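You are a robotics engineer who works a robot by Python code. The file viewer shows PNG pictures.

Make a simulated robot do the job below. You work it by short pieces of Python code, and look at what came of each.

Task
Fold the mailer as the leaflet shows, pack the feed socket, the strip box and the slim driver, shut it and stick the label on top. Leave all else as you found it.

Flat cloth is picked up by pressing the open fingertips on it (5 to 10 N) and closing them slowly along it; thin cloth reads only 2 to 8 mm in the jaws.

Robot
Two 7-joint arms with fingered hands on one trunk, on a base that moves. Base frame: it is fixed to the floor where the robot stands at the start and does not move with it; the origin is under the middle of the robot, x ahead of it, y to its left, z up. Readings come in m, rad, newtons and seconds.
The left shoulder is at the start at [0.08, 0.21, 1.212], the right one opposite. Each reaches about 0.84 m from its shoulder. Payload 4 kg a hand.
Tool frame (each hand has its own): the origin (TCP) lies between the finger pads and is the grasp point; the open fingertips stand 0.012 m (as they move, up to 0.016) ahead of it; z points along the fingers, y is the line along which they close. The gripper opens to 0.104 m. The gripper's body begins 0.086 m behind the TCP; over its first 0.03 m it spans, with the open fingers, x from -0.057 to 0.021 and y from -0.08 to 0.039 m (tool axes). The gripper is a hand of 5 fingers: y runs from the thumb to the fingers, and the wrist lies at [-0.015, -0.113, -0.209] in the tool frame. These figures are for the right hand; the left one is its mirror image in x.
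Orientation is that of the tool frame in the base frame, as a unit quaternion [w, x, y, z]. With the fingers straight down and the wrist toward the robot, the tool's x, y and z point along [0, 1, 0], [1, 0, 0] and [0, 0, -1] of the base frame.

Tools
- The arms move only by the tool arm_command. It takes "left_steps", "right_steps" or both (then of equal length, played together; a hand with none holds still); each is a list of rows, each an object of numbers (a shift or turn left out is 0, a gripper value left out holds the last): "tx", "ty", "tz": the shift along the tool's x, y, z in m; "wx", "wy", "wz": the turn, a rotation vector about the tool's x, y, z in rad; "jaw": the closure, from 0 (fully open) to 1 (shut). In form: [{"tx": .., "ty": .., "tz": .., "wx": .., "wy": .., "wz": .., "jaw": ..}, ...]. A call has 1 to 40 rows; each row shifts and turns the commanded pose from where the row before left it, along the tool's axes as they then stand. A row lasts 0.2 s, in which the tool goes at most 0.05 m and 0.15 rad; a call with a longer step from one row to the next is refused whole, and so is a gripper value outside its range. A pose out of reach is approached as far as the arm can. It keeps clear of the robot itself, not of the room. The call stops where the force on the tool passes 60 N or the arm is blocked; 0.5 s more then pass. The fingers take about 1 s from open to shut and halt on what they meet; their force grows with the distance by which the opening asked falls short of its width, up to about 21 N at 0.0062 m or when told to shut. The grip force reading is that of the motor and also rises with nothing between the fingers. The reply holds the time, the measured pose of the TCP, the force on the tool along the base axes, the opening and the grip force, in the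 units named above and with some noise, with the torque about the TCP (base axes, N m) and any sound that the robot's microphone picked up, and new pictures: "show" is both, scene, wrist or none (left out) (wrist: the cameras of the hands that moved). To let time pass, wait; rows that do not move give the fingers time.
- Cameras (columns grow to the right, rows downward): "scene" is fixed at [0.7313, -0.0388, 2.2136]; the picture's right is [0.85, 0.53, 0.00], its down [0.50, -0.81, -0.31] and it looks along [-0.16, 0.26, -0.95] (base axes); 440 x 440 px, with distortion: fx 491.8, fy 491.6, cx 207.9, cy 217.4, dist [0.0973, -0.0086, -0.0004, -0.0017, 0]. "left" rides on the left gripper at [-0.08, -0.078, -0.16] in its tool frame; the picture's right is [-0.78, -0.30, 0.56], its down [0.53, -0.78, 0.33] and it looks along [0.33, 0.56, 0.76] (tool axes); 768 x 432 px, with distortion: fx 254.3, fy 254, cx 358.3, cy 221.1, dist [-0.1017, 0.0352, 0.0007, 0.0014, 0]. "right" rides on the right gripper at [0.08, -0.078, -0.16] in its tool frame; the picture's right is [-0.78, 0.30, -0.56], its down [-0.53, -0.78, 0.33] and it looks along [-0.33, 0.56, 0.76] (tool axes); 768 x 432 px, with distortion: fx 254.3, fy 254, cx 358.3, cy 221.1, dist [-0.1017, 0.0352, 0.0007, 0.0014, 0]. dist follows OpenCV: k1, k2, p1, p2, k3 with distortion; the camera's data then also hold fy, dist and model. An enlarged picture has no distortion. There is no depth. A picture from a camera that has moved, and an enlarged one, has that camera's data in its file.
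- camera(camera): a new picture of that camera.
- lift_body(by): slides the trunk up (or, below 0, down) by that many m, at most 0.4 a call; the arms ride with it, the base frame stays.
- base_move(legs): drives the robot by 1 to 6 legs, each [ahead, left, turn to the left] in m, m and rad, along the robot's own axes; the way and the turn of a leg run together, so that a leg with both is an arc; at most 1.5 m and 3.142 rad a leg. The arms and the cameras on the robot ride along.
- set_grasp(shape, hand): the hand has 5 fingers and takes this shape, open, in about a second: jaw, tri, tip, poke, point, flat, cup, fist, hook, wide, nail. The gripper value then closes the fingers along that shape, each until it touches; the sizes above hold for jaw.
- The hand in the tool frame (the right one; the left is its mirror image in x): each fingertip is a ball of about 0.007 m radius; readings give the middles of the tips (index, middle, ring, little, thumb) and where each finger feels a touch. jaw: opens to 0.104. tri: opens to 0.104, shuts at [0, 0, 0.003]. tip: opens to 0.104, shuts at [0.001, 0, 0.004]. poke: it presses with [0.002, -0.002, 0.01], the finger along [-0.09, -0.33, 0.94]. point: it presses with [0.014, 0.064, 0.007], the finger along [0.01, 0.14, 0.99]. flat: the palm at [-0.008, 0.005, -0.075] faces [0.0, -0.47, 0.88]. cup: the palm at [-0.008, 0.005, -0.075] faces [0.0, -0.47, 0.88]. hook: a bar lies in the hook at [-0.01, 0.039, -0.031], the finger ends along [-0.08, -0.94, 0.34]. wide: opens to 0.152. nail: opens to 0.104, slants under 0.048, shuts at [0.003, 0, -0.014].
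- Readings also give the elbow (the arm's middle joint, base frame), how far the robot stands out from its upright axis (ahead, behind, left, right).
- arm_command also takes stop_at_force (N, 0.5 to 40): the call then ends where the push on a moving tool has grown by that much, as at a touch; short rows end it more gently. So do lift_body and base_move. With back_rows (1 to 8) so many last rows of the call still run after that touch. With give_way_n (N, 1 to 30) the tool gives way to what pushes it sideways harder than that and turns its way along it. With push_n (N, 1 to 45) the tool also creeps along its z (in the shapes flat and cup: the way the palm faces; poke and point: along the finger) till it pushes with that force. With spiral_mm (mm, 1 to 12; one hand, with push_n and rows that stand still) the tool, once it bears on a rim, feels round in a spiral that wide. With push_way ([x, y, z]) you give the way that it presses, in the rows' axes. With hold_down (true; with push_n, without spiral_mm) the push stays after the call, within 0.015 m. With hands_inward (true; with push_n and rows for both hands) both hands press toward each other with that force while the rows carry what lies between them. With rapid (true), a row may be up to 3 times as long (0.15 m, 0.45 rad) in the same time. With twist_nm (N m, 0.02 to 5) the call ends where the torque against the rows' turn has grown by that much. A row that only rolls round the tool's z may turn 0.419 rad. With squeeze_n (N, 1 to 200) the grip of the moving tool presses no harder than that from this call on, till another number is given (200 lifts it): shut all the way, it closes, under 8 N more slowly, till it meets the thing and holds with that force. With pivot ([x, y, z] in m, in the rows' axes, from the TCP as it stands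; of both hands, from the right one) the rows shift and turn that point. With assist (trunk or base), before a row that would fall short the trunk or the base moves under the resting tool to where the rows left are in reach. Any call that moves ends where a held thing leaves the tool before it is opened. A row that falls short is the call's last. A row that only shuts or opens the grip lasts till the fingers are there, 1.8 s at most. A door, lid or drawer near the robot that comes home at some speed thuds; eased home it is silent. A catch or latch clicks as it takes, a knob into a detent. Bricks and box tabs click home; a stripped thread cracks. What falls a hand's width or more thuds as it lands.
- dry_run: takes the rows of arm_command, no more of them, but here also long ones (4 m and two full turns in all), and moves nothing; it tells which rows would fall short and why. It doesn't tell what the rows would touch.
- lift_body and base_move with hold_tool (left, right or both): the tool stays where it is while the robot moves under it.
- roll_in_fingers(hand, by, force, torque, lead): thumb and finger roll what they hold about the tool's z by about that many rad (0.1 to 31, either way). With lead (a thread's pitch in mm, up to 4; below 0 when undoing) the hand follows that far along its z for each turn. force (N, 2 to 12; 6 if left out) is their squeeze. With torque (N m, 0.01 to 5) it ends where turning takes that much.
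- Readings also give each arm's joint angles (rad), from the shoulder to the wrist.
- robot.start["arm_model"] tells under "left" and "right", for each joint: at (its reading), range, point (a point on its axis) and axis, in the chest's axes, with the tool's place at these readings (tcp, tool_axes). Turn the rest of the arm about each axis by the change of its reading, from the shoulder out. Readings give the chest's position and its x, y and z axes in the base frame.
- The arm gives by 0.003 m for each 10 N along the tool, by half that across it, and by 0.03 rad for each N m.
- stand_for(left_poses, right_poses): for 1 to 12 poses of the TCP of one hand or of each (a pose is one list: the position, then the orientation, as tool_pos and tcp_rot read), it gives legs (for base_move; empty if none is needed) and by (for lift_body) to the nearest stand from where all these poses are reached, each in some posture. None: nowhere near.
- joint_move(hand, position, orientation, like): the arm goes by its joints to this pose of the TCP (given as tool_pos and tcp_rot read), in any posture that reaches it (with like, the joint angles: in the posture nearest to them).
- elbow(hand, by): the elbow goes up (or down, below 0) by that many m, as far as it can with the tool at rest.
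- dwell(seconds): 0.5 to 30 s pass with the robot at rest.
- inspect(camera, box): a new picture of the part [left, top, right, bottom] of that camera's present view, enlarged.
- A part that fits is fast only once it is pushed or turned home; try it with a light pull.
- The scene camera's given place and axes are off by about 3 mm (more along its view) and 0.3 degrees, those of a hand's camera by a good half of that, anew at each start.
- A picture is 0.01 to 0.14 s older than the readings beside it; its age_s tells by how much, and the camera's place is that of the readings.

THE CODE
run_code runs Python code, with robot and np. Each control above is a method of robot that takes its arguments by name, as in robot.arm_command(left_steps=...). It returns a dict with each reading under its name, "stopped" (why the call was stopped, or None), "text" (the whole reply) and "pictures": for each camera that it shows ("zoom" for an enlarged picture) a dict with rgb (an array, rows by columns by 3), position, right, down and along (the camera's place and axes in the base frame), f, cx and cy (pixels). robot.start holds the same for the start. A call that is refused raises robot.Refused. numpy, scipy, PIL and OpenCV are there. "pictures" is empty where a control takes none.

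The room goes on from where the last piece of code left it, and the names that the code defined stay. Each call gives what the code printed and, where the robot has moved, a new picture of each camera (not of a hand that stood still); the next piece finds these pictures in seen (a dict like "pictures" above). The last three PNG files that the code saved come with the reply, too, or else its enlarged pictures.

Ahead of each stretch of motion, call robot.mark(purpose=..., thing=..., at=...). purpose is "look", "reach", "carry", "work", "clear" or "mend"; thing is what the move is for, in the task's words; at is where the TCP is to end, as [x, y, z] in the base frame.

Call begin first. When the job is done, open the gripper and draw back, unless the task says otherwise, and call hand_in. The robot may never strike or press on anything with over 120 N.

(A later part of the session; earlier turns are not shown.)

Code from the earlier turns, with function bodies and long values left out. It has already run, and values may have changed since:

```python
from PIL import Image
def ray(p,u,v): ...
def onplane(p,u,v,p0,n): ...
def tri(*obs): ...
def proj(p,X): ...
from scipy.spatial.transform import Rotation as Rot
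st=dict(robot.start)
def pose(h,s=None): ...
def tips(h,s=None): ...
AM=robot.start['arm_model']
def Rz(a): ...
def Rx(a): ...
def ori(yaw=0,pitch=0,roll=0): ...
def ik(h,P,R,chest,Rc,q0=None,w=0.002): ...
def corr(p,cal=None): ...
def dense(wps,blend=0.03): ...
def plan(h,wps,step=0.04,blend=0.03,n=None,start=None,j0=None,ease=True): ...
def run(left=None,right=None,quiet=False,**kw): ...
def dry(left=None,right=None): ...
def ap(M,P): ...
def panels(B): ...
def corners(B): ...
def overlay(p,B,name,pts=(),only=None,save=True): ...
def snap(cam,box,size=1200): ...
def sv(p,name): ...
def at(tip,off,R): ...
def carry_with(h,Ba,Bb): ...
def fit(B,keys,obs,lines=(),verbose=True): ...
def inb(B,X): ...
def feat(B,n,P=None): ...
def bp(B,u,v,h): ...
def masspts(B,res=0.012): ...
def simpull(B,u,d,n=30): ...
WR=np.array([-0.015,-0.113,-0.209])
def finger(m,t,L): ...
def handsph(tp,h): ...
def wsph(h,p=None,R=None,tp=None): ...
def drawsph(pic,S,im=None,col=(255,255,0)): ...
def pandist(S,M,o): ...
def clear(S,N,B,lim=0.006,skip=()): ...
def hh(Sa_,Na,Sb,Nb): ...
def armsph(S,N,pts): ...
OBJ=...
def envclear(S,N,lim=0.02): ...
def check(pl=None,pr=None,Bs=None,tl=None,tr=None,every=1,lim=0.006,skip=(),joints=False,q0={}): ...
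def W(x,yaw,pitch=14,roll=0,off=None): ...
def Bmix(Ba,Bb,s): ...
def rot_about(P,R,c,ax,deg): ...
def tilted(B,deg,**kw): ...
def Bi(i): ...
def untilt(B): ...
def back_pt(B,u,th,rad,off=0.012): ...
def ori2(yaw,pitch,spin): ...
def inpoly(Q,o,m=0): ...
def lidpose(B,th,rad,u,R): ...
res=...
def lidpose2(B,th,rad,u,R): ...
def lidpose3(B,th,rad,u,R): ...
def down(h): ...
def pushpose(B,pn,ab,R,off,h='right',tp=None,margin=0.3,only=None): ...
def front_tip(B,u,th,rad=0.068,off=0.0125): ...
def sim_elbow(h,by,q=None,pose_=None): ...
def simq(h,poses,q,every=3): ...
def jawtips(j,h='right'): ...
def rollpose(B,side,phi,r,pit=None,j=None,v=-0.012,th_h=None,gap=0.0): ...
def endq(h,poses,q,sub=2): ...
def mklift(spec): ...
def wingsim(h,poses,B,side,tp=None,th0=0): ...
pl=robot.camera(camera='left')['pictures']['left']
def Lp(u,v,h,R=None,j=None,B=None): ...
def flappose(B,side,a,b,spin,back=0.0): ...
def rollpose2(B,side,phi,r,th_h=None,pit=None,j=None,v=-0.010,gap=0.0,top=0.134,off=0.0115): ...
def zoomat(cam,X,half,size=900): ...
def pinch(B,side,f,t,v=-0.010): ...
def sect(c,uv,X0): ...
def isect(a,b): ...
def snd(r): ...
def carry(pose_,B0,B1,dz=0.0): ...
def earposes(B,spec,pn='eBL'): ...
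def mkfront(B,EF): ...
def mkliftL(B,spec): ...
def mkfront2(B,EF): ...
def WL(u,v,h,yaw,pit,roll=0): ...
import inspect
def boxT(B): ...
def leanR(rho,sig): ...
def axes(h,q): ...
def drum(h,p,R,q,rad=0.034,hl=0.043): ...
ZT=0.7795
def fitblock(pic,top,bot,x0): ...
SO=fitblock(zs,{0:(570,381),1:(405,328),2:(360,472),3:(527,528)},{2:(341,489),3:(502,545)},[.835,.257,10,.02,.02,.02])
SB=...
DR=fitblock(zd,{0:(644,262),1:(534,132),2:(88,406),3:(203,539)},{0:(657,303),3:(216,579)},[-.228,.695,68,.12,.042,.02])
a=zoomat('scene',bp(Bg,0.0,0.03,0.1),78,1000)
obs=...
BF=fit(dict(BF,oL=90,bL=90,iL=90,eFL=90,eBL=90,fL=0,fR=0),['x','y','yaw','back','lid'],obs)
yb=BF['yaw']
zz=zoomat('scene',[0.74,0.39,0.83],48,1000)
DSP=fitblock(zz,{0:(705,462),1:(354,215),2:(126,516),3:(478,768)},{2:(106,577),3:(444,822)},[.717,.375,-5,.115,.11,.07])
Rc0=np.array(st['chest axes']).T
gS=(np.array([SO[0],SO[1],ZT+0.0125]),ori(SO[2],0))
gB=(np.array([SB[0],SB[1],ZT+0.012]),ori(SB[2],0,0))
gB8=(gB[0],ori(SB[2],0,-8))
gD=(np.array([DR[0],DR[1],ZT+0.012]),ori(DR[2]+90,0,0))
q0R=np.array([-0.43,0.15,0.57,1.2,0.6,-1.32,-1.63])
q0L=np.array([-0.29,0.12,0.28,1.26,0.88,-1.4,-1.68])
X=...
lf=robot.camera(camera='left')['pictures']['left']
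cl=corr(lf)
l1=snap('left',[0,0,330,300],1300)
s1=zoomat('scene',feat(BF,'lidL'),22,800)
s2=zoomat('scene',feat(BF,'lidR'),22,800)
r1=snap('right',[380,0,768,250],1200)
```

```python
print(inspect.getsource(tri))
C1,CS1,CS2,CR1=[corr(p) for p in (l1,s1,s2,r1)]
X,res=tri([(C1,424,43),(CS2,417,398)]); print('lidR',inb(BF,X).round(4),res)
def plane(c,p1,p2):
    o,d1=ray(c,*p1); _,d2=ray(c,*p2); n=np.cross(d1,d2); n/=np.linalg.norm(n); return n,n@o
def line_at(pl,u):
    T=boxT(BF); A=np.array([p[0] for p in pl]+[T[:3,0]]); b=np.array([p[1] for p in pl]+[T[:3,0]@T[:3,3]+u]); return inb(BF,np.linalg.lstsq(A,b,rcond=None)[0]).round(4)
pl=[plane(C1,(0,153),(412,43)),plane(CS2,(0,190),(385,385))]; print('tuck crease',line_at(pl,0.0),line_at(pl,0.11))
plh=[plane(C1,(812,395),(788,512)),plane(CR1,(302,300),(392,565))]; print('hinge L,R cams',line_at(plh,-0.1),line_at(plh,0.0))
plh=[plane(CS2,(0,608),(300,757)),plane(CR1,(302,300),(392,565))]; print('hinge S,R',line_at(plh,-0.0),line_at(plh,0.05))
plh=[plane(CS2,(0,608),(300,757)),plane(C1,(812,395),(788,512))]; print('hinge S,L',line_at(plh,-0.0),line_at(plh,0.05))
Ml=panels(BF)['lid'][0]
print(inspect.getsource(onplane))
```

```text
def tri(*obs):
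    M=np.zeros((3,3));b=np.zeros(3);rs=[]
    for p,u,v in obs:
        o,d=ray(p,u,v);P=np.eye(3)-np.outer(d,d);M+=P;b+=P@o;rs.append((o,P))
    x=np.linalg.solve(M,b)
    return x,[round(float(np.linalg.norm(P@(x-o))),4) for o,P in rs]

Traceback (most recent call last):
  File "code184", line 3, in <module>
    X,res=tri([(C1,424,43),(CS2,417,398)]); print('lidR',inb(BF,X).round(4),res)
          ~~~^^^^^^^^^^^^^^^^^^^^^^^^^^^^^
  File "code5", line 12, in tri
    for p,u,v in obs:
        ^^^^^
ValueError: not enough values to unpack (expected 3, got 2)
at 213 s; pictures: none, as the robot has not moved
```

```python
X,res=tri((C1,424,43),(CS2,417,398)); print('lidR',inb(BF,X).round(4),res)
def plane(c,p1,p2):
    o,d1=ray(c,*p1); _,d2=ray(c,*p2); n=np.cross(d1,d2); n/=np.linalg.norm(n); return n,n@o
def line_at(pl,u,B=None):
    B=B or BF; T=boxT(B); A=np.array([p[0] for p in pl]+[T[:3,0]]); b=np.array([p[1] for p in pl]+[T[:3,0]@T[:3,3]+u]); return inb(B,np.linalg.lstsq(A,b,rcond=None)[0]).round(4)
pl=[plane(C1,(0,153),(412,43)),plane(CS2,(0,190),(385,385))]; print('tuck crease',line_at(pl,0.0),line_at(pl,0.11))
plh=[plane(C1,(812,395),(788,512)),plane(CR1,(302,300),(392,565))]; print('hinge L,R cams',line_at(plh,-0.1),line_at(plh,0.0))
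plh=[plane(CS2,(0,608),(300,757)),plane(CR1,(302,300),(392,565))]; print('hinge S,R',line_at(plh,-0.0),line_at(plh,0.05))
plh=[plane(CS2,(0,608),(300,757)),plane(C1,(812,395),(788,512))]; print('hinge S,L',line_at(plh,-0.0),line_at(plh,0.05))
print('model',inb(BF,feat(BF,'lidR')).round(4),inb(BF,feat(BF,'hingeR')).round(4))
```

```text
lidR [0.1229 0.0916 0.2558] [0.0003, 0.0003]
tuck crease [-0.      0.0906  0.2556] [0.11   0.0908 0.2562]
hinge L,R cams [-0.1     0.0855  0.0874] [0.     0.0766 0.0923]
hinge S,R [-0.      0.0862  0.0854] [0.05   0.0877 0.0835]
hinge S,L [-0.      0.0852  0.0886] [0.05   0.0861 0.0887]
model [0.122  0.0906 0.2538] [0.122  0.0847 0.0869]
at 213 s; pictures: none, as the robot has not moved
```

```python
Ml=panels(BF)['lid'][0]
print('tuck top',inb(BF,onplane(CS1,600,257,feat(BF,'lidR'),Ml[:3,2])).round(4),inb(BF,onplane(CS2,130,25,feat(BF,'lidR'),Ml[:3,2])).round(4))
BF=dict(BF,back=91,lid=-1.5)
print(inb(BF,feat(BF,'lidR')).round(4))
CRE=(0.0895,0.256)
def tuckpose(B,th,u=0.03,r=0.020,lead=0.0,back=0.0,cre=None):
    cre=cre or CRE; a=np.radians(th)
    return bp(B,u,cre[0]-(r+back)*np.sin(a),cre[1]+(r+back)*np.cos(a)),ori(B['yaw'],th+lead)
pR,RR=pose('right')
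w=[(bp(BF,0.04,0.0,0.07),ori(yb+72,4,3),0.6),(bp(BF,0.035,-0.01,0.18),ori(yb+42,10),0.55),(bp(BF,0.03,0.015,0.30),ori(yb+10,18),0.4),(bp(BF,0.03,0.06,0.365),ori(yb,16),0.35),(bp(BF,0.03,0.085,0.335),ori(yb,8),0.4),(*tuckpose(BF,0),0.62)]
rS1,PS1=plan('right',w,step=0.045,blend=0.03,start=(pR+[0,0,-0.005],RR)); print(len(rS1))
J1=[0.6]+[x['jaw'] for x in rS1]
q=check(None,PS1,BF,tr=lambda i:jawtips(J1[i]),every=2,joints=True,skip=('base','oL','iL','bL','eFL','eBL'))
ths=np.linspace(0,92,8)
arc=[tuckpose(BF,max(t-9,0)*1.0,lead=min(t,9)) for t in ths]
q2=check(None,arc,lambda i:dict(BF,tuck=max(ths[i]-9,0)),tr=jawtips(0.97),joints=True,skip=('base','oL','iL','bL','eFL','eBL'),q0=q)
```

```text
tuck top [-0.0655  0.0935  0.3356] [0.0843 0.0934 0.3322]
[0.122  0.0883 0.254 ]
16
0 mid-idx 67  | L:  TABLE/thumbtip 8  | R: back/palm(in)1 back/lit(in)3 lid/palm(in)3 fR/wrist(in)-10 fR/link(in)5 bR/flange(out)5 TABLE/ringtip -1 [-0.25  0.38  0.6   0.88  0.5  -1.51 -1.66]
2 mid-idx 70  | R:   [-0.37  0.2   0.58  1.25  0.61 -1.51 -1.54]
4 mid-idx 99  | R:   [-0.44 -0.01  0.53  1.64  0.72 -1.38 -1.23]
6 palm-idx 130  | R:   [-0.45 -0.16  0.46  1.91  0.67 -1.22 -0.88]
8 palm-idxtip 166  | R:   [-0.45 -0.21  0.35  2.11  0.45 -1.13 -0.48]
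10 palm-idxtip 211  | R:   [-0.48 -0.17  0.23  2.25  0.09 -1.16 -0.06]
12 flange-thumbtip 259  | R:   [-0.54  0.18  0.17  2.25 -0.23 -1.5   0.15]
14 palm-thumbtip 241  | R:   [-0.49  0.39  0.2   1.97 -0.23 -1.63  0.14]
16 palm-thumbtip 216  | R: tuck/lit(out)4  [-0.49  0.38  0.21  1.87 -0.21 -1.6   0.14]
0 palm-idxtip 219  | L:  TABLE/thumbtip 8  | R: tuck/idxtip(out)-1 tuck/midtip(out)-1 tuck/ringtip(out)0 tuck/lit(out)4 tuck/littip(out)2 tuck/thenar(in)2 tuck/thumb(in)1 tuck/thumbtip(in)1  [-0.49  0.38  0.21  1.87 -0.21 -1.6   0.14]
1 palm-thumbtip 217  | L:  TABLE/thumbtip 8  | R: tuck/palm(out)4 tuck/idx(out)-0 tuck/idxtip(out)-0 tuck/mid(out)5 tuck/midtip(out)-0 tuck/ring(out)3 tuck/ringtip(out)0 tuck/lit(out)-2 tuck/littip(out)-0 tuck/thumb(in)4 tuck/thumbtip(in)0  [-0.52  0.17  0.18  1.99 -0.25 -1.31  0.23]
2 forearm-cam 206  | L:  TABLE/thumbtip 8  | R: tuck/palm(out)4 tuck/idx(out)-0 tuck/idxtip(out)0 tuck/mid(out)5 tuck/midtip(out)0 tuck/ring(out)3 tuck/ringtip(out)0 tuck/lit(out)-2 tuck/littip(out)0 tuck/thumb(in)3 tuck/thumbtip(in)-0  [-0.56 -0.05  0.14  2.04 -0.4  -0.96  0.41]
3 forearm-cam 184  | L:  TABLE/thumbtip 8  | R: tuck/palm(out)3 tuck/idx(out)-0 tuck/idxtip(out)0 tuck/mid(out)5 tuck/midtip(out)0 tuck/ring(out)3 tuck/ringtip(out)1 tuck/lit(out)-2 tuck/littip(out)1 tuck/thumb(in)3 tuck/thumbtip(in)-0  [-0.54 -0.23  0.06  2.   -0.77 -0.62  0.79]
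4 forearm-cam 166  | L:  TABLE/thumbtip 8  | R: tuck/palm(out)3 tuck/idx(out)-1 tuck/idxtip(out)1 tuck/mid(out)4 tuck/midtip(out)1 tuck/ring(out)3 tuck/ringtip(out)1 tuck/lit(out)-2 tuck/littip(out)1 tuck/thumb(in)3 tuck/thumbtip(in)-1  [-0.67 -0.33  0.12  1.88 -1.54 -0.51  1.59]
5 forearm-cam 156  | L:  TABLE/thumbtip 8  | R: tuck/palm(out)2 tuck/idx(out)-1 tuck/idxtip(out)1 tuck/mid(out)4 tuck/midtip(out)1 tuck/ring(out)3 tuck/ringtip(out)1 tuck/lit(out)-2 tuck/littip(out)1 tuck/thumb(in)2 tuck/thumbtip(in)-1  [-0.93 -0.35  0.27  1.69 -2.08 -0.75  2.17]
6 palm-cam 129  | L:  TABLE/thumbtip 8  | R: tuck/palm(out)2 tuck/idx(out)-1 tuck/idxtip(out)1 tuck/mid(out)4 tuck/midtip(out)1 tuck/ring(out)2 tuck/ringtip(out)1 tuck/lit(out)-2 tuck/littip(out)1 tuck/thumb(in)2 tuck/thumbtip(in)-1  [-1.05 -0.29  0.36  1.45 -2.38 -1.03  2.47]
7 palm-cam 92  | L:  TABLE/thumbtip 8  | R: tuck/palm(out)1 tuck/idx(out)-2 tuck/idxtip(out)1 tuck/mid(out)4 tuck/midtip(out)1 tuck/ring(out)2 tuck/ringtip(out)1 tuck/lit(out)-2 tuck/littip(out)1 tuck/thumb(in)3 tuck/thumbtip(in)-1  [-1.07 -0.16  0.48  1.16 -2.65 -1.31  2.69]
at 213 s; pictures: none, as the robot has not moved
```

```python
pL,RL=pose('left'); d=RL.T@np.array([0,0,0.001])
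rowsL=[{'jaw':1.0},dict(tx=float(d[0]),ty=float(d[1]),tz=float(d[2]))]
t=dry(left=rowsL,right=rS1)
if 'every row' in t:
    robot.mark(purpose='reach',thing='tuck flap of the mailer',at=[float(x) for x in PS1[-1][0]])
    r=run(left=rowsL,right=rS1,squeeze_n=200); snd(r)
    print(inb(BF,pose('right')[0]).round(4),inb(BF,PS1[-1][0]).round(4),np.degrees(Rot.from_matrix(PS1[-1][1].T@pose('right')[1]).as_rotvec()).round(1),st['right_joint angles'])
    a=zoomat('scene',bp(BF,0.0,0.03,0.15),78,1000); overlay(a,BF,'a.png')
    c=zoomat('right',pose('right')[0],90,1100); overlay(c,BF,'c.png')
```

```text
every row is in reach
t=216.7 stopped=None
  l p=[0.0936, 0.245, 0.7976] F=[-0.1, -0.2, 7.7] w=0.0086 g=21.8 elbow=[-0.0423, -0.0413, 1.0531]
  r p=[0.2492, 0.3512, 1.056] F=[-0.9, 0.2, -0.1] w=0.0366 g=0.1 elbow=[0.3175, 0.018, 1.0662]
  > left_touch: [[-0.0076, 0.0058, 0.0033], [0.0118, 0.0057, 0.0022], [0.0266, 0.0069, -0.0026], [0.048, 0.0139, -0.07], [0.0002, -0.0039, 0.0034]]
  > left joints allow a turn about the tool's z of: [1.92, -4.014]
  > right joints allow a turn about the tool's z of: [3.142, -3.665]
[0.03   0.0892 0.2735] [0.03   0.0895 0.276 ] [0.6 0.1 0.1] [-0.524, 0.37, 0.251, 1.88, -0.215, -1.602, 0.136]
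at 217 s; pictures: scene, right, a.png, c.png
```

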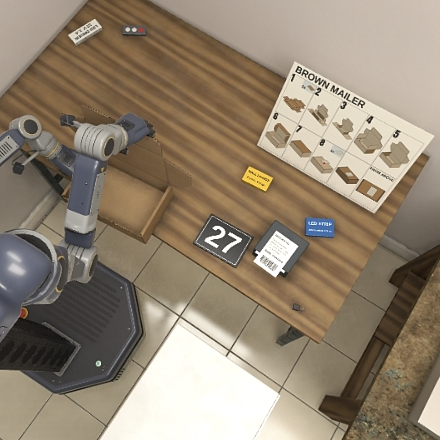

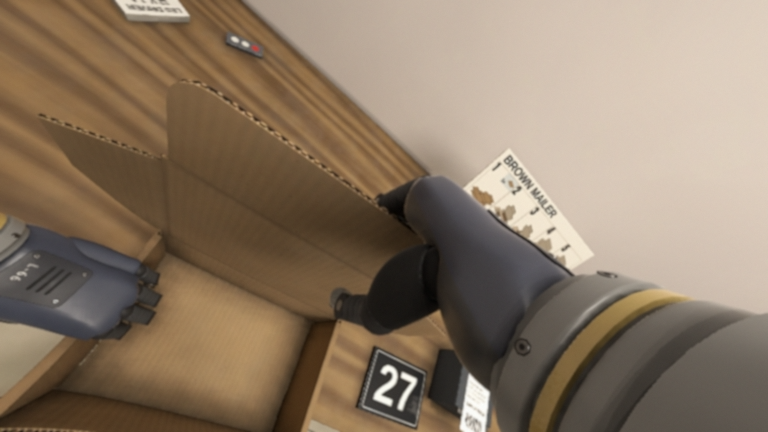

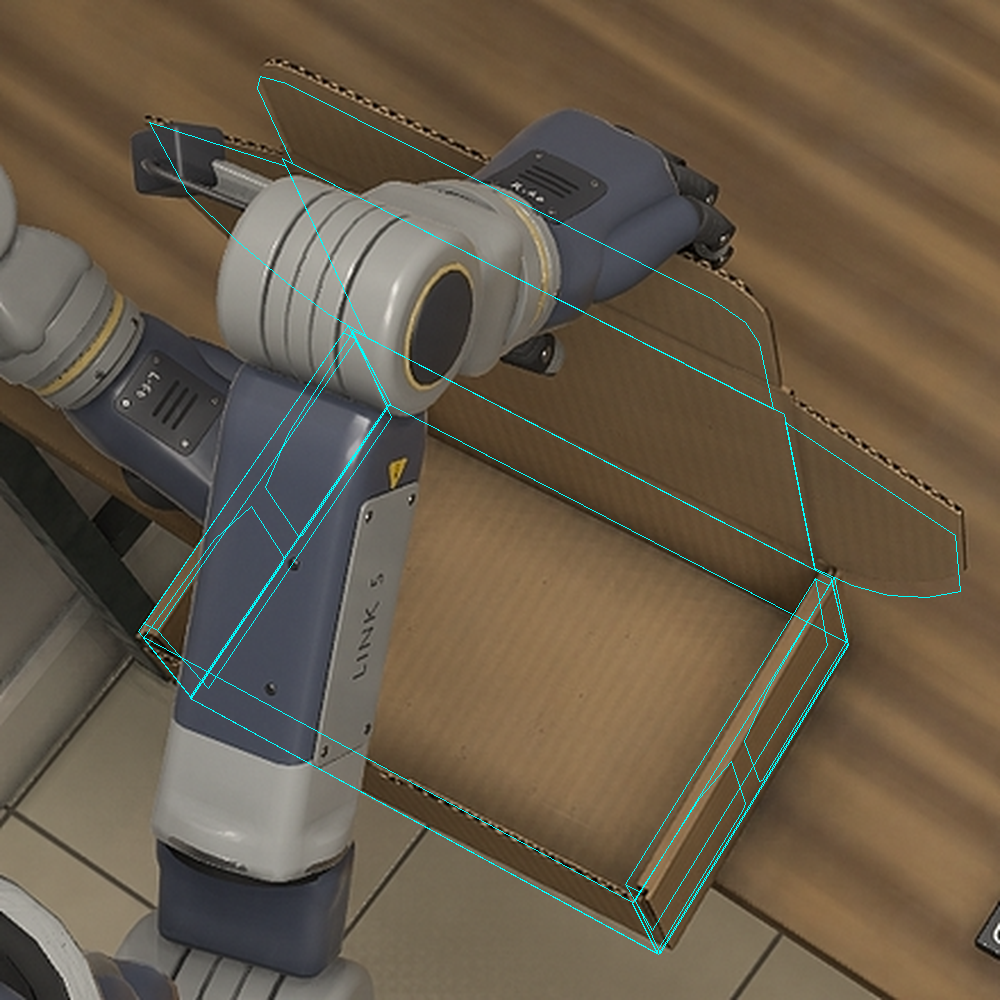

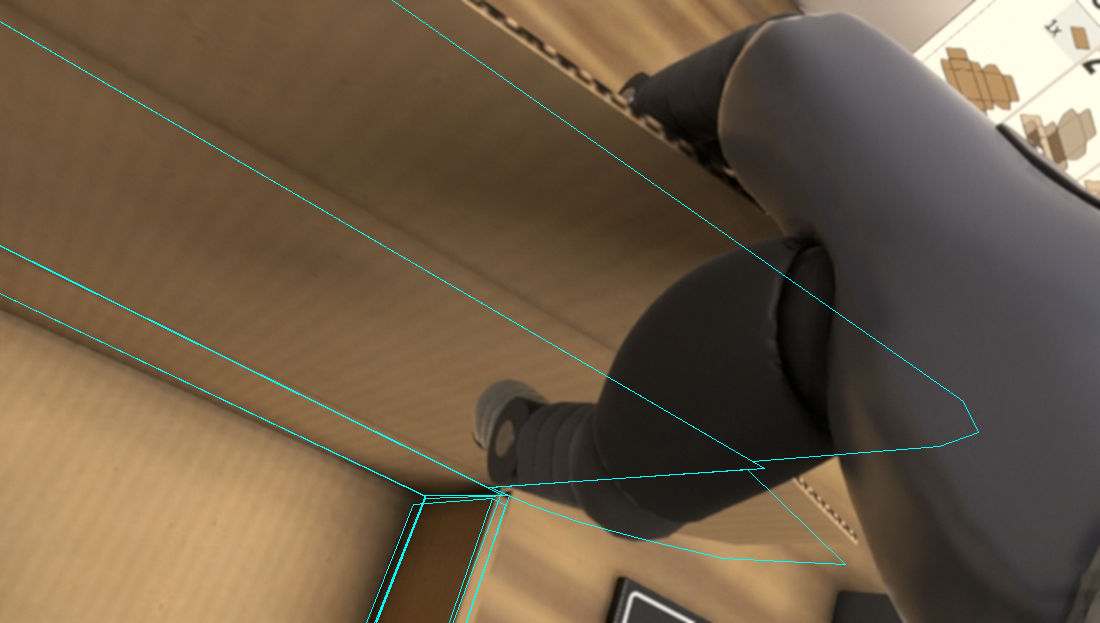

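```python
obs=[(a,'flapL.m',146,119),(a,'lidR.m',786,388),(a,'flapR.m',962,513),(a,'flapR2.m',966,569),(a,'frontL.m',141,636),(a,'frontR.m',645,896),(a,'baseFR.o',670,947),(a,'backR.m',833,569)]
BF=fit(BF,['x','y','yaw','back','lid'],obs); yb=BF['yaw']
print(inb(BF,pose('right')[0]).round(4),inb(BF,feat(BF,'lidR.m')).round(4),inb(BF,tips('left')).round(4))
cc=corr(c); cs=corr(a)
pl=[plane(cc,(0,0),(600,335)),plane(cs,(560,272),(775,383))]
print(line_at([plane(cc,(200,105),(590,330)),plane(cs,(640,312),(775,383))],0.03))
```

```text
{'x': 0.2235, 'y': 0.2637, 'yaw': 4.6011, 'back': 92.9858, 'lid': -5.3653} res mm [-0.2 -0.1  2.   1.6  0.5 -0.8 -0.2  1.2  1.2  2.5 -1.3 -0.5 -0.5 -1.  -0.5 -0.8]
[0.0326 0.0852 0.2735] [0.122  0.0923 0.2537] [[-0.1215 -0.0152  0.0125]
 [-0.1194  0.0022  0.0148]
 [-0.1192  0.0185  0.0169]
 [-0.119   0.0345  0.0295]
 [-0.1386 -0.0087  0.0125]]
[0.03   0.1055 0.2274]
at 217 s; pictures: none, as the robot has not moved
```

```python
CRE=(0.087,0.256)
ths=np.linspace(8,94,9)
arc=[tuckpose(BF,max(t-10,0),u=0.0326,r=0.018,lead=min(t,10)) for t in ths]
rS2,PS2=plan('right',arc,step=0.042,blend=0.002); print(len(rS2))
Q,e=endq('right',PS2,np.array(st['right_joint angles'])); print(Q[-1].round(2),e)
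check(None,PS2[-2:],dict(BF,tuck=84,back=91,lid=-1),tr=jawtips(0.97),lim=0.02,skip=('base','oL','iL','bL','eFL','eBL','tuck'),q0={'right':Q[-2]})
t=dry(right=[{'jaw':1.0}]+rS2)
if 'every row' in t:
    robot.mark(purpose='work',thing='tuck flap of the mailer (fold forward)',at=[float(x) for x in PS2[-1][0]])
    r=run(right=[{'jaw':1.0}]+rS2,stop_at_force=15); snd(r)
    print(st['right_joint angles'])
    a=zoomat('scene',bp(BF,0.0,0.03,0.15),78,1000); overlay(a,dict(BF,tuck=84,back=91,lid=-1),'a.png')
```

```text
16
[-0.96 -0.12  0.44  1.11 -2.76 -1.34  2.78] 5.2759520081596564e-05
0 palm-cam 94  | L:  TABLE/thumbtip 8  | R: front/wrist(out)9 lid/idxtip(in)12 lid/midtip(in)12 lid/ringtip(in)15 lid/thumbtip(in)7  
1 palm-cam 89  | R: front/wrist(out)2 lid/idxtip(in)12 lid/midtip(in)12 lid/ringtip(in)15 lid/thumbtip(in)7  
every row is in reach
t=222.2 stopped=None
  l p=[0.0938, 0.2449, 0.7976] F=[-0.1, 0.5, 7.3] w=0.0086 g=21.8 elbow=[-0.0442, -0.043, 1.0508]
  r p=[0.2496, 0.3355, 1.0418] F=[-0.1, -1.7, 7.6] w=0.0 g=20.8 elbow=[0.4107, -0.0968, 1.0552]
  > left_touch: [[-0.0071, 0.0062, 0.0031], [0.0116, 0.0046, 0.002], [0.0272, 0.0061, -0.0014], [0.0429, 0.0078, -0.013], [0.0006, -0.0045, 0.0028]]
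  > right_touch: [[0.0056, 0.0017, 0.0026], [-0.0114, 0.0001, 0.0034], [-0.0272, 0.0012, -0.0001], [-0.0426, 0.003, -0.0132], [0.0007, -0.0018, 0.0031]]
  > right joints allow a turn about the tool's z of: [0.524, -2.443]
[-0.965, -0.136, 0.438, 1.133, -2.765, -1.325, 2.77]
at 222 s; pictures: scene, right, a.png
```

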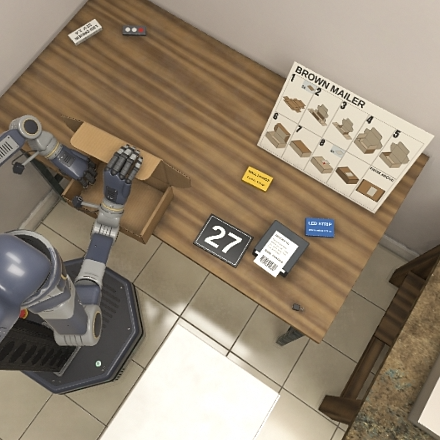

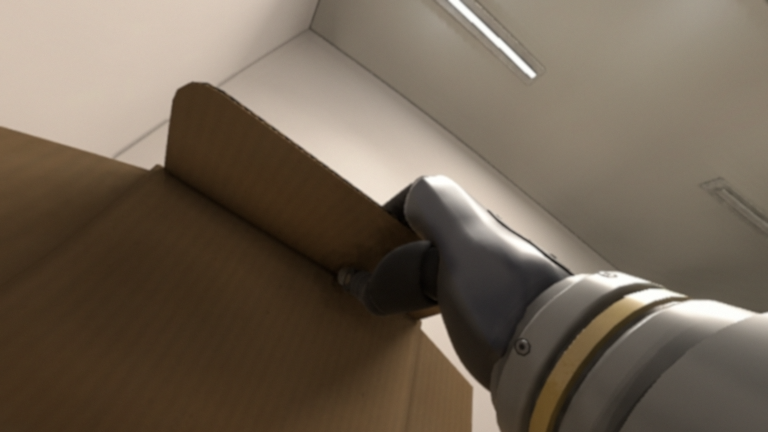

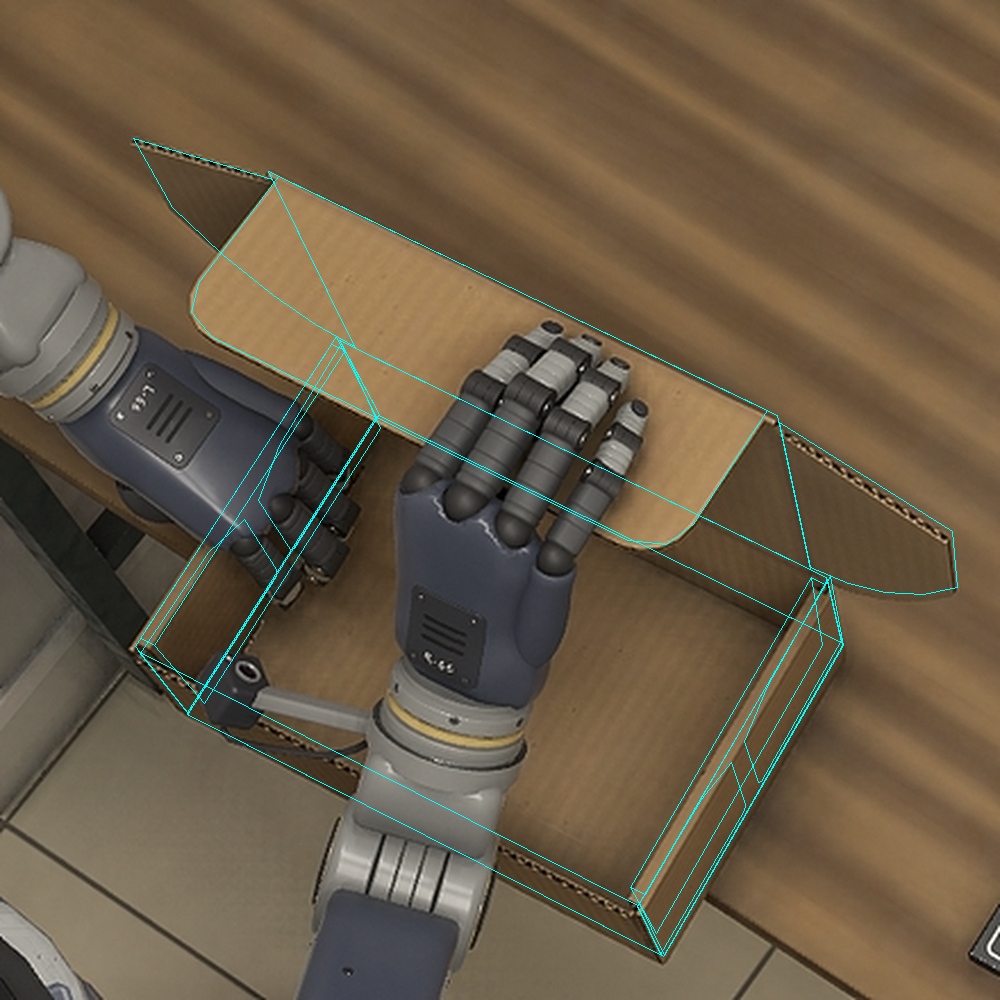

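```python
BF=dict(BF,back=91,lid=-1,tuck=43)
def flapthumb(B,side,phi,a,b,psi,rol,j,gap=0.0,pit=0,lam=None):
    "thumb tip on the outer face of the lid's side flap, hand from the side, fingers behind the lid"
    sg=1 if side=='R' else -1; h='right' if side=='R' else 'left'
    Bb=dict(B,**{'f'+side:phi}); M=panels(Bb)['f'+side][0]
    X=ap(M,[-sg*a,b,-0.0095-gap]); lam=(B['back']-90+B['lid']) if lam is None else lam
    R=Rz(B['yaw'])@Rx(lam)@ori(sg*psi,pit,sg*rol)
    return at(X,jawtips(j,h)[4],R),R,j
pR,RR=pose('right')
w=[(*tuckpose(BF,60,u=0.04,r=0.028,lead=6),0.7),(*tuckpose(BF,44,u=0.085,r=0.075,lead=-2),0.5),(bp(BF,0.165,0.06,0.325),ori(yb,22,18),0.4),(bp(BF,0.215,0.155,0.27),ori(yb,6,42),0.3),flapthumb(BF,'R',0,0.088,0.064,0,56,0.25,gap=0.012)]
rS3,PS3=plan('right',w,step=0.046,blend=0.03,start=PS2[-1]); print(len(rS3))
J3=[1]+[x['jaw'] for x in rS3]
Q3,e=endq('right',PS3,np.array(st['right_joint angles']),sub=4); print(e); print(Q3.round(2))
q=check(None,PS3,lambda i:dict(BF,tuck=np.interp(i,[0,7],[84,43])),tr=lambda i:jawtips(J3[i]),every=1,skip=('base','oL','iL','bL','eFL','eBL'))
phs=[0,15,30,45,60,75,87,97]
arc=[flapthumb(BF,'R',ph,0.088+0.01*ph/97,0.064,12*ph/97,56,0.25) for ph in phs]
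q2=check(None,[x[:2] for x in arc],lambda i:dict(BF,fR=phs[i]),tr=jawtips(0.25),joints=True,skip=('base','oL','iL','bL','eFL','eBL'),q0={'right':Q3[-1]})
```

```text
18
0.043158093888970885
[[-0.96 -0.16  0.41  1.18 -2.71 -1.27  2.75]
 [-0.95 -0.24  0.36  1.32 -2.6  -1.13  2.66]
 [-0.91 -0.31  0.29  1.49 -2.45 -0.95  2.53]
 [-0.84 -0.37  0.24  1.65 -2.29 -0.77  2.38]
 [-0.72 -0.42  0.18  1.82 -2.08 -0.57  2.16]
 [-0.52 -0.46  0.11  1.99 -1.67 -0.36  1.72]
 [-0.72 -0.49  0.3   2.15 -0.93 -0.45  1.07]
 [-0.97 -0.52  0.62  2.24 -0.42 -0.61  0.77]
 [-1.19 -0.58  0.97  2.24  0.01 -0.7   0.64]
 [-1.38 -0.7   1.26  2.2   0.36 -0.77  0.61]
 [-1.5  -0.85  1.43  2.1   0.68 -0.77  0.59]
 [-1.6  -0.95  1.51  1.91  0.99 -0.7   0.48]
 [-1.71 -0.99  1.57  1.7   1.32 -0.69  0.27]
 [-1.84 -0.97  1.68  1.45  1.59 -0.77  0.05]
 [-1.85 -0.99  1.57  1.32  1.9  -0.69 -0.15]
 [-1.85 -0.89  1.57  1.23  1.98 -0.72 -0.28]
 [-1.85 -0.82  1.57  1.18  2.04 -0.73 -0.36]
 [-1.85 -0.8   1.57  1.15  2.06 -0.74 -0.39]]
0 palm-cam 89  | L:  TABLE/thumbtip 7  | R: front/wrist(out)2 tuck/palm(out)0 tuck/idx(out)-3 tuck/idxtip(out)-1 tuck/mid(out)3 tuck/midtip(out)-1 tuck/ring(out)1 tuck/ringtip(out)-1 tuck/lit(out)-3 tuck/littip(out)-1 tuck/thumb(in)1 tuck/thumbtip(in)-2  
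1 palm-cam 97  | L:  TABLE/thumbtip 7  | R: tuck/palm(in)1 tuck/idx(out)-4 tuck/idxtip(out)-0 tuck/mid(out)0 tuck/midtip(out)-0 tuck/ring(out)-1 tuck/ringtip(out)-0 tuck/lit(out)-7 tuck/littip(out)-1 tuck/thumb(in)4 tuck/thumbtip(in)-0  
2 palm-cam 116  | L:  TABLE/thumbtip 7  | R: tuck/palm(in)3 tuck/idx(out)-2 tuck/idxtip(out)3 tuck/mid(out)2 tuck/midtip(out)3 tuck/ring(out)1 tuck/ringtip(out)3 tuck/lit(out)-5 tuck/littip(out)2 tuck/thumbtip(in)3  
3 palm-cam 141  | L:  TABLE/thumbtip 7  | R: tuck/idx(out)1 tuck/mid(out)5 tuck/ring(out)5 tuck/lit(out)-1  
4 cam-cam 165  | L:  TABLE/thumbtip 7  | R: tuck/idx(out)5 tuck/lit(out)4  
5 forearm-cam 179  | L:  TABLE/thumbtip 7  | R:   
6 forearm-cam 202  | L:  TABLE/thumbtip 7  | R:   
7 forearm-cam 229  | L:  TABLE/thumbtip 7  | R:   
8 forearm-cam 266  | L:  TABLE/thumbtip 7  | R:   
9 palm-thumbtip 292  | L:  TABLE/thumbtip 7  | R:   
10 palm-thumbtip 313  | L:  TABLE/thumbtip 7  | R:   
11 palm-thumbtip 331  | L:  TABLE/thumbtip 7  | R:   
12 palm-thumbtip 338  | L:  TABLE/thumbtip 7  | R:   
13 palm-thumbtip 344  | L:  TABLE/thumbtip 7  | R:   
14 palm-thumbtip 354  | L:  TABLE/thumbtip 7  | R:   
15 palm-thumbtip 348  | L:  TABLE/thumbtip 7  | R:   IKERR 0.019
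16 ring-thumbtip 324  | L:  TABLE/thumbtip 7  | R:   IKERR 0.030
17 ring-thumbtip 307  | L:  TABLE/thumbtip 7  | R:   IKERR 0.039
18 ring-thumbtip 300  | L:  TABLE/thumbtip 7  | R:   IKERR 0.043
0 ring-thumbtip 297  | L:  TABLE/thumbtip 7  | R: fR/thumb(out)0 fR/thumbtip(out)-1  IKERR 0.035[-1.85 -0.8   1.57  1.14  2.07 -0.77 -0.4 ]
1 ring-thumbtip 294  | L:  TABLE/thumbtip 7  | R: fR/thumb(out)5 fR/thumbtip(out)-1  IKERR 0.027[-1.85 -0.81  1.57  1.13  2.08 -0.84 -0.43]
2 ring-thumbtip 289  | L:  TABLE/thumbtip 7  | R: fR/thumbtip(out)-1  IKERR 0.019[-1.85 -0.82  1.57  1.12  2.08 -0.9  -0.45]
3 ring-thumbtip 280  | L:  TABLE/thumbtip 7  | R: fR/thumbtip(out)-1  IKERR 0.012[-1.85 -0.81  1.57  1.13  2.07 -0.94 -0.45]
4 ring-thumbtip 269  | L:  TABLE/thumbtip 7  | R: fR/thumbtip(out)-1  IKERR 0.008[-1.85 -0.8   1.57  1.15  2.05 -0.97 -0.44]
5 ring-thumbtip 257  | L:  TABLE/thumbtip 7  | R: fR/thumbtip(out)-1  IKERR 0.005[-1.85 -0.78  1.57  1.18  2.01 -0.99 -0.43]
6 palm-idxtip 246  | L:  TABLE/thumbtip 7  | R: fR/thumbtip(out)-1  IKERR 0.006[-1.85 -0.76  1.57  1.21  1.98 -0.99 -0.41]
7 palm-idxtip 234  | L:  TABLE/thumbtip 7  | R: fR/thumbtip(out)-1  IKERR 0.007[-1.85 -0.74  1.57  1.24  1.95 -0.99 -0.39]
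at 222 s; pictures: none, as the robot has not moved
```

```python
qn=np.array(st['right_joint angles'])
fin=flapthumb(BF,'R',0,0.088,0.064,0,56,0.25,gap=0.012)
print(ik('right',fin[0],fin[1],np.array(st['chest position']),Rc0,np.array([-0.8,0.6,0.3,0.8,1.0,-1.0,0]))[:2])
def tryp(w,tag):
    rr,PP=plan('right',w,step=0.046,blend=0.03,start=PS2[-1]); Q,e=endq('right',PP,qn,sub=3); print(tag,len(rr),round(e,4),'minj2',Q[:,1].min().round(2),Q[len(Q)//2].round(2),Q[-1].round(2)); return rr,PP,Q
w0=[(*tuckpose(BF,60,u=0.033,r=0.028,lead=6),0.7)]
A_=tryp(w0+[(*tuckpose(BF,40,u=0.035,r=0.085,lead=-6),0.5),(bp(BF,0.06,0.10,0.355),ori(yb,12,0),0.4),(bp(BF,0.14,0.175,0.31),ori(yb,3,20),0.3),fin],'A')
B_=tryp(w0+[(*tuckpose(BF,40,u=0.035,r=0.085,lead=-6),0.5),(bp(BF,0.04,0.13,0.35),ori(yb,8,0),0.4),(bp(BF,0.10,0.19,0.29),ori(yb,0,15),0.3),fin],'B')
C_=tryp(w0+[(*tuckpose(BF,40,u=0.05,r=0.085,lead=-8),0.5),(bp(BF,0.10,0.11,0.345),ori(yb,6,0),0.4),(bp(BF,0.17,0.175,0.28),ori(yb,0,12),0.3),fin],'C')
D_=tryp(w0+[(*tuckpose(BF,40,u=0.035,r=0.085,lead=-8),0.5),(bp(BF,0.07,0.12,0.35),ori(yb-8,6,-5),0.4),(bp(BF,0.16,0.18,0.27),ori(yb-8,0,8),0.3),fin],'D')
```

```text
(array([ 0.3054,  0.6237,  0.4701,  0.8094,  0.8434, -1.4717, -0.5407]), 3.4129371600011116e-05)
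A 20 0.0 minj2 -0.41 [-0.57  0.36  0.37  2.09 -0.2  -1.51  0.01] [ 0.16  0.69  0.85  0.81  0.58 -1.55 -0.63]
B 21 0.0 minj2 -0.41 [-0.61  0.32  0.33  2.06 -0.24 -1.42  0.08] [ 0.16  0.69  0.85  0.81  0.58 -1.55 -0.63]
C 22 0.0 minj2 -0.41 [-0.54  0.44  0.5   2.03 -0.15 -1.58 -0.15] [ 0.13  0.72  0.95  0.81  0.51 -1.56 -0.65]
D 23 0.0 minj2 -0.4 [-0.58  0.46  0.32  1.98 -0.39 -1.58  0.07] [ 0.16  0.7   0.86  0.81  0.57 -1.55 -0.63]
at 222 s; pictures: none, as the robot has not moved
```

```python
rS3,PS3,Q3=tryp(w0+[(*tuckpose(BF,40,u=0.035,r=0.105,lead=-6),0.5),(bp(BF,0.058,0.085,0.375),ori(yb,13,0),0.4),(bp(BF,0.135,0.18,0.32),ori(yb,3,20),0.3),fin],'A')
J3=[1]+[x['jaw'] for x in rS3]
q=check(None,PS3,lambda i:dict(BF,tuck=np.interp(i,[0,7],[84,39])),tr=lambda i:jawtips(J3[i]),every=1,lim=0.015,skip=('base','oL','iL','bL','eFL','eBL'))
q2=check(None,[x[:2] for x in arc],lambda i:dict(BF,fR=phs[i]),tr=jawtips(0.25),joints=True,lim=0.012,skip=('base','oL','iL','bL','eFL','eBL'),q0={'right':Q3[-1]})
dry(right=rS3);
```

```text
A 20 0.0 minj2 -0.42 [-0.55  0.4   0.34  2.14 -0.21 -1.6  -0.  ] [ 0.16  0.69  0.85  0.81  0.58 -1.55 -0.63]
0 palm-cam 89  | L:  TABLE/thumbtip 7  | R: front/wrist(out)2 lid/idxtip(in)11 lid/midtip(in)11 lid/ringtip(in)14 lid/thumbtip(in)7 tuck/palm(out)0 tuck/idx(out)-3 tuck/idxtip(out)-1 tuck/mid(out)3 tuck/midtip(out)-1 tuck/ring(out)1 tuck/ringtip(out)-1 tuck/lit(out)-3 tuck/littip(out)-1 tuck/thenar(in)7 tuck/thumb(in)1 tuck/thumbtip(in)-2  
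1 palm-cam 97  | L:  TABLE/thumbtip 7  | R: front/wrist(out)14 lid/idxtip(in)13 lid/midtip(in)13 lid/thumbtip(in)8 tuck/palm(in)2 tuck/idx(out)-4 tuck/idxtip(out)-0 tuck/mid(out)-0 tuck/midtip(out)-0 tuck/ring(out)-1 tuck/ringtip(out)-0 tuck/lit(out)-8 tuck/littip(out)-1 tuck/thenar(in)11 tuck/thumb(in)5 tuck/thumbtip(in)0  
2 palm-cam 115  | L:  TABLE/thumbtip 7  | R: lid/thumbtip(in)10 tuck/palm(in)4 tuck/idx(out)-2 tuck/idxtip(out)3 tuck/mid(out)1 tuck/midtip(out)3 tuck/ring(out)1 tuck/ringtip(out)3 tuck/lit(out)-6 tuck/littip(out)1 tuck/thenar(in)13 tuck/thumb(in)7 tuck/thumbtip(in)3  
3 palm-cam 139  | L:  TABLE/thumbtip 7  | R: lid/thumbtip(in)15 tuck/palm(in)6 tuck/idx(out)1 tuck/idxtip(out)7 tuck/mid(out)4 tuck/midtip(out)7 tuck/ring(out)4 tuck/ringtip(out)7 tuck/lit(out)-2 tuck/littip(out)5 tuck/thenar(in)15 tuck/thumb(in)11 tuck/thumbtip(in)8  
4 cam-cam 160  | L:  TABLE/thumbtip 7  | R: tuck/palm(in)10 tuck/idx(out)3 tuck/idxtip(out)10 tuck/mid(out)7 tuck/midtip(out)10 tuck/ring(out)7 tuck/ringtip(out)11 tuck/lit(out)2 tuck/littip(out)9 tuck/thumb(in)14 tuck/thumbtip(in)13  
5 forearm-cam 165  | L:  TABLE/thumbtip 7  | R: tuck/idx(out)12 tuck/idxtip(out)15 tuck/midtip(out)15 tuck/ringtip(out)15 tuck/lit(out)14 tuck/littip(out)13  
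6 forearm-cam 176  | L:  TABLE/thumbtip 7  | R:   
7 forearm-cam 194  | L:  TABLE/thumbtip 7  | R:   
8 forearm-cam 215  | L:  TABLE/thumbtip 7  | R:   
9 forearm-cam 242  | L:  TABLE/thumbtip 7  | R:   
10 forearm-cam 276  | L:  TABLE/thumbtip 7  | R:   
11 elbow-elbow 240  | L:  TABLE/thumbtip 7  | R:   
12 forearm-elbow 243  | L:  TABLE/thumbtip 7  | R:   
13 forearm-elbow 251  | L:  TABLE/thumbtip 7  | R:   
14 forearm-elbow 265  | L:  TABLE/thumbtip 7  | R:   
15 forearm-elbow 275  | L:  TABLE/thumbtip 7  | R:   
16 palm-elbow 280  | L:  TABLE/thumbtip 7  | R:   
17 palm-elbow 287  | L:  TABLE/thumbtip 7  | R:   
18 palm-elbow 297  | L:  TABLE/thumbtip 7  | R:   
19 ring-thumbtip 301  | L:  TABLE/thumbtip 7  | R: fR/thumb(out)14 fR/thumbtip(out)12  
20 ring-thumbtip 300  | L:  TABLE/thumbtip 7  | R: fR/thumb(out)12 fR/thumbtip(out)11  
0 ring-thumbtip 297  | L:  TABLE/thumbtip 7  | R: fR/thumb(out)0 fR/thumbtip(out)-1  [ 0.14  0.66  0.86  0.87  0.6  -1.58 -0.62]
1 ring-thumbtip 294  | L:  TABLE/thumbtip 7  | R: fR/thumb(out)5 fR/thumbtip(out)-1  [ 0.14  0.63  0.86  0.92  0.61 -1.63 -0.63]
2 ring-thumbtip 289  | L:  TABLE/thumbtip 7  | R: fR/thumb(out)8 fR/thumbtip(out)-1  [ 0.12  0.6   0.86  0.97  0.63 -1.68 -0.63]
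3 ring-thumbtip 280  | L:  TABLE/thumbtip 7  | R: fR/thumb(out)11 fR/thumbtip(out)-1  [ 0.09  0.56  0.87  1.04  0.65 -1.72 -0.62]
4 ring-thumbtip 269  | L:  TABLE/thumbtip 7  | R: fR/thumb(out)12 fR/thumbtip(out)-1  [ 0.04  0.52  0.87  1.09  0.68 -1.75 -0.61]
5 ring-thumbtip 257  | L:  TABLE/thumbtip 7  | R: fR/thumb(out)12 fR/thumbtip(out)-1  [-0.01  0.48  0.88  1.14  0.71 -1.76 -0.59]
6 palm-idxtip 246  | L:  TABLE/thumbtip 7  | R: fR/thumb(out)10 fR/thumbtip(out)-1  [-0.05  0.46  0.88  1.17  0.73 -1.76 -0.58]
7 palm-idxtip 234  | L:  TABLE/thumbtip 7  | R: fR/thumb(out)9 fR/thumbtip(out)-1  [-0.09  0.45  0.87  1.19  0.74 -1.76 -0.57]
every row is in reach
at 222 s; pictures: scene
```

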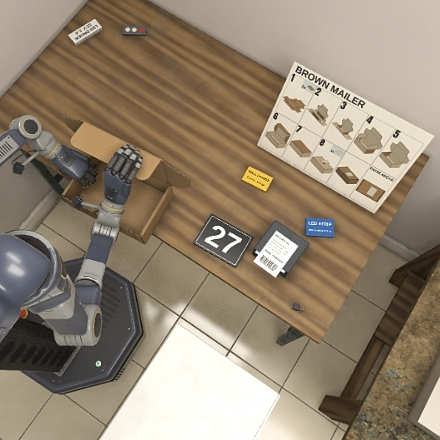

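```python
fin=flapthumb(BF,'R',0,0.083,0.064,0,56,0.25,gap=0.016)
rS3,PS3,Q3=tryp(w0+[(*tuckpose(BF,40,u=0.035,r=0.105,lead=-6),0.5),(bp(BF,0.058,0.085,0.375),ori(yb,13,0),0.4),(bp(BF,0.135,0.185,0.32),ori(yb,3,20),0.3),fin],'A')
def shift(h,d,fr=(1.0,)):
    d=pose(h)[1].T@np.array(d,float); return [dict(tx=float(d[0]*f),ty=float(d[1]*f),tz=float(d[2]*f)) for f in fr]
rowsL=[{}]*(len(rS3)-3)+shift('left',[0,0,-0.003],(0.5,0.5))
robot.mark(purpose='reach',thing='right lid flap of the mailer',at=[float(x) for x in fin[0]])
r=run(left=rowsL,right=rS3); snd(r)
print(st['right_joint angles'],inb(BF,tips('right')[4]).round(4))
a=zoomat('scene',bp(BF,0.0,0.03,0.15),78,1000); overlay(a,dict(BF,tuck=43,back=91,lid=-1),'a.png');
```

```text
A 20 0.0 minj2 -0.42 [-0.55  0.41  0.34  2.13 -0.2  -1.6  -0.01] [ 0.17  0.71  0.85  0.77  0.58 -1.52 -0.64]
t=226.7 stopped=None
  l p=[0.0942, 0.246, 0.7978] F=[-1.6, -0.6, 12.4] w=0.0084 g=20.4 elbow=[-0.0426, -0.0433, 1.0522]
  r p=[0.398, 0.4372, 0.9537] F=[-0.3, 0.4, -0.3] w=0.078 g=0.1 elbow=[0.3903, 0.1163, 1.1089]
  > left_touch: [[-0.0066, 0.0063, 0.0029], [0.0112, 0.0042, 0.0016], [0.0272, 0.0049, -0.0023], [0.0426, 0.0057, -0.0136], [0.0008, -0.0038, 0.0026]]
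  > left joints allow a turn about the tool's z of: [1.92, -4.014]
  > right joints allow a turn about the tool's z of: [2.094, -0.524]
[0.211, 0.668, 0.717, 0.791, 0.679, -1.515, -0.607] [0.186  0.1125 0.1702]
at 227 s; pictures: scene, right, a.png
```

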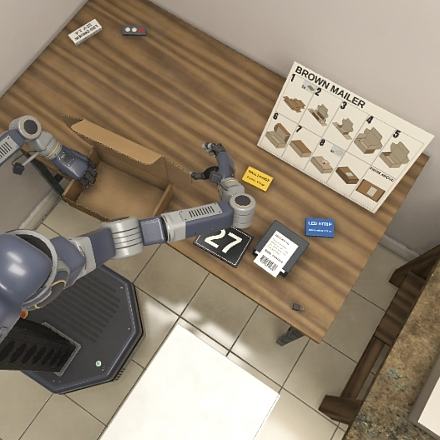

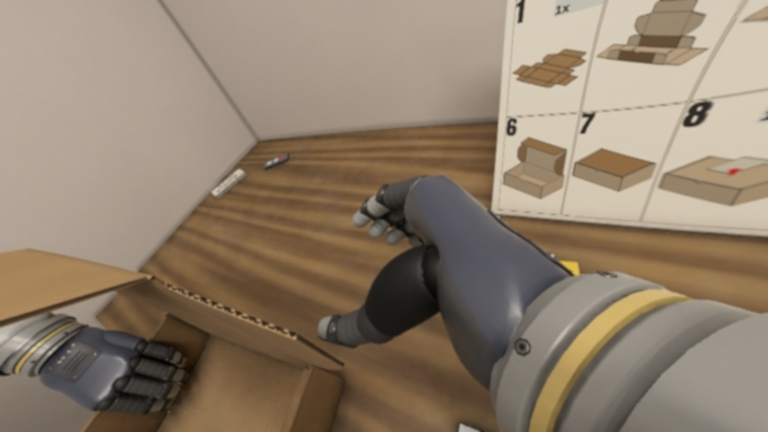

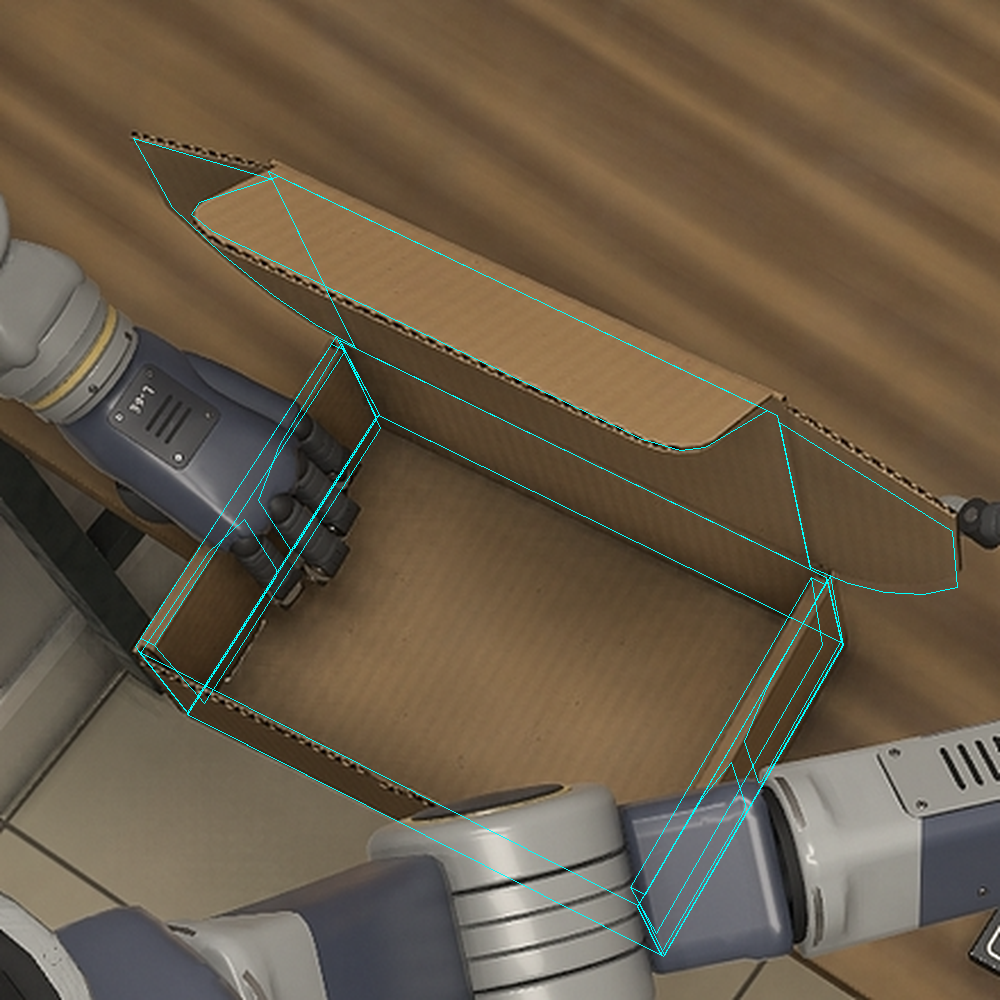

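```python
BF=dict(BF,tuck=48,back=91.5,lid=-1)
phs=[0,15,30,45,60,75,87,98]
arc=[flapthumb(BF,'R',ph,0.083+0.012*ph/97,0.064,12*ph/97,56,0.25) for ph in phs]
rS4,PS4=plan('right',[x[:2] for x in arc],step=0.014,blend=0.004,start=PS3[-1]); print(len(rS4))
robot.mark(purpose='work',thing='right lid flap of the mailer (fold forward)',at=[float(x) for x in PS4[-1][0]])
r=run(right=rS4); snd(r)
print(inb(BF,tips('right')[4]).round(4),inb(BF,tips('left')).round(4))
a=zoomat('scene',bp(BF,0.0,0.03,0.15),78,1000); overlay(a,dict(BF,fR=98),'a.png');
```

```text
12
t=229.4 stopped=None
  l p=[0.0971, 0.2442, 0.7969] F=[2.5, -3.8, 12.2] w=0.0089 g=21.0 elbow=[-0.04, -0.0424, 1.0537]
  r p=[0.3337, 0.3393, 0.9654] F=[1.2, 3.3, 1.8] w=0.0776 g=0.0 elbow=[0.3519, 0.0474, 1.071]
  > left_touch: [[-0.0042, 0.0029, 0.0023], [0.0112, 0.0046, 0.0015], [0.0288, 0.0088, 0.0005], [0.0432, 0.012, -0.0122], [0.0025, -0.0057, 0.0021]]
  > right_touch: [-, -, -, -, [0.0036, -0.0521, 0.0109]]
  > right joints allow a turn about the tool's z of: [2.793, -1.047]
[0.1239 0.0206 0.1812] [[-0.1208 -0.0157  0.0129]
 [-0.1167 -0.0004  0.0135]
 [-0.1121  0.018   0.0172]
 [-0.1121  0.0322  0.0292]
 [-0.1383 -0.0054  0.0096]]
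at 229 s; pictures: scene, right, a.png
```

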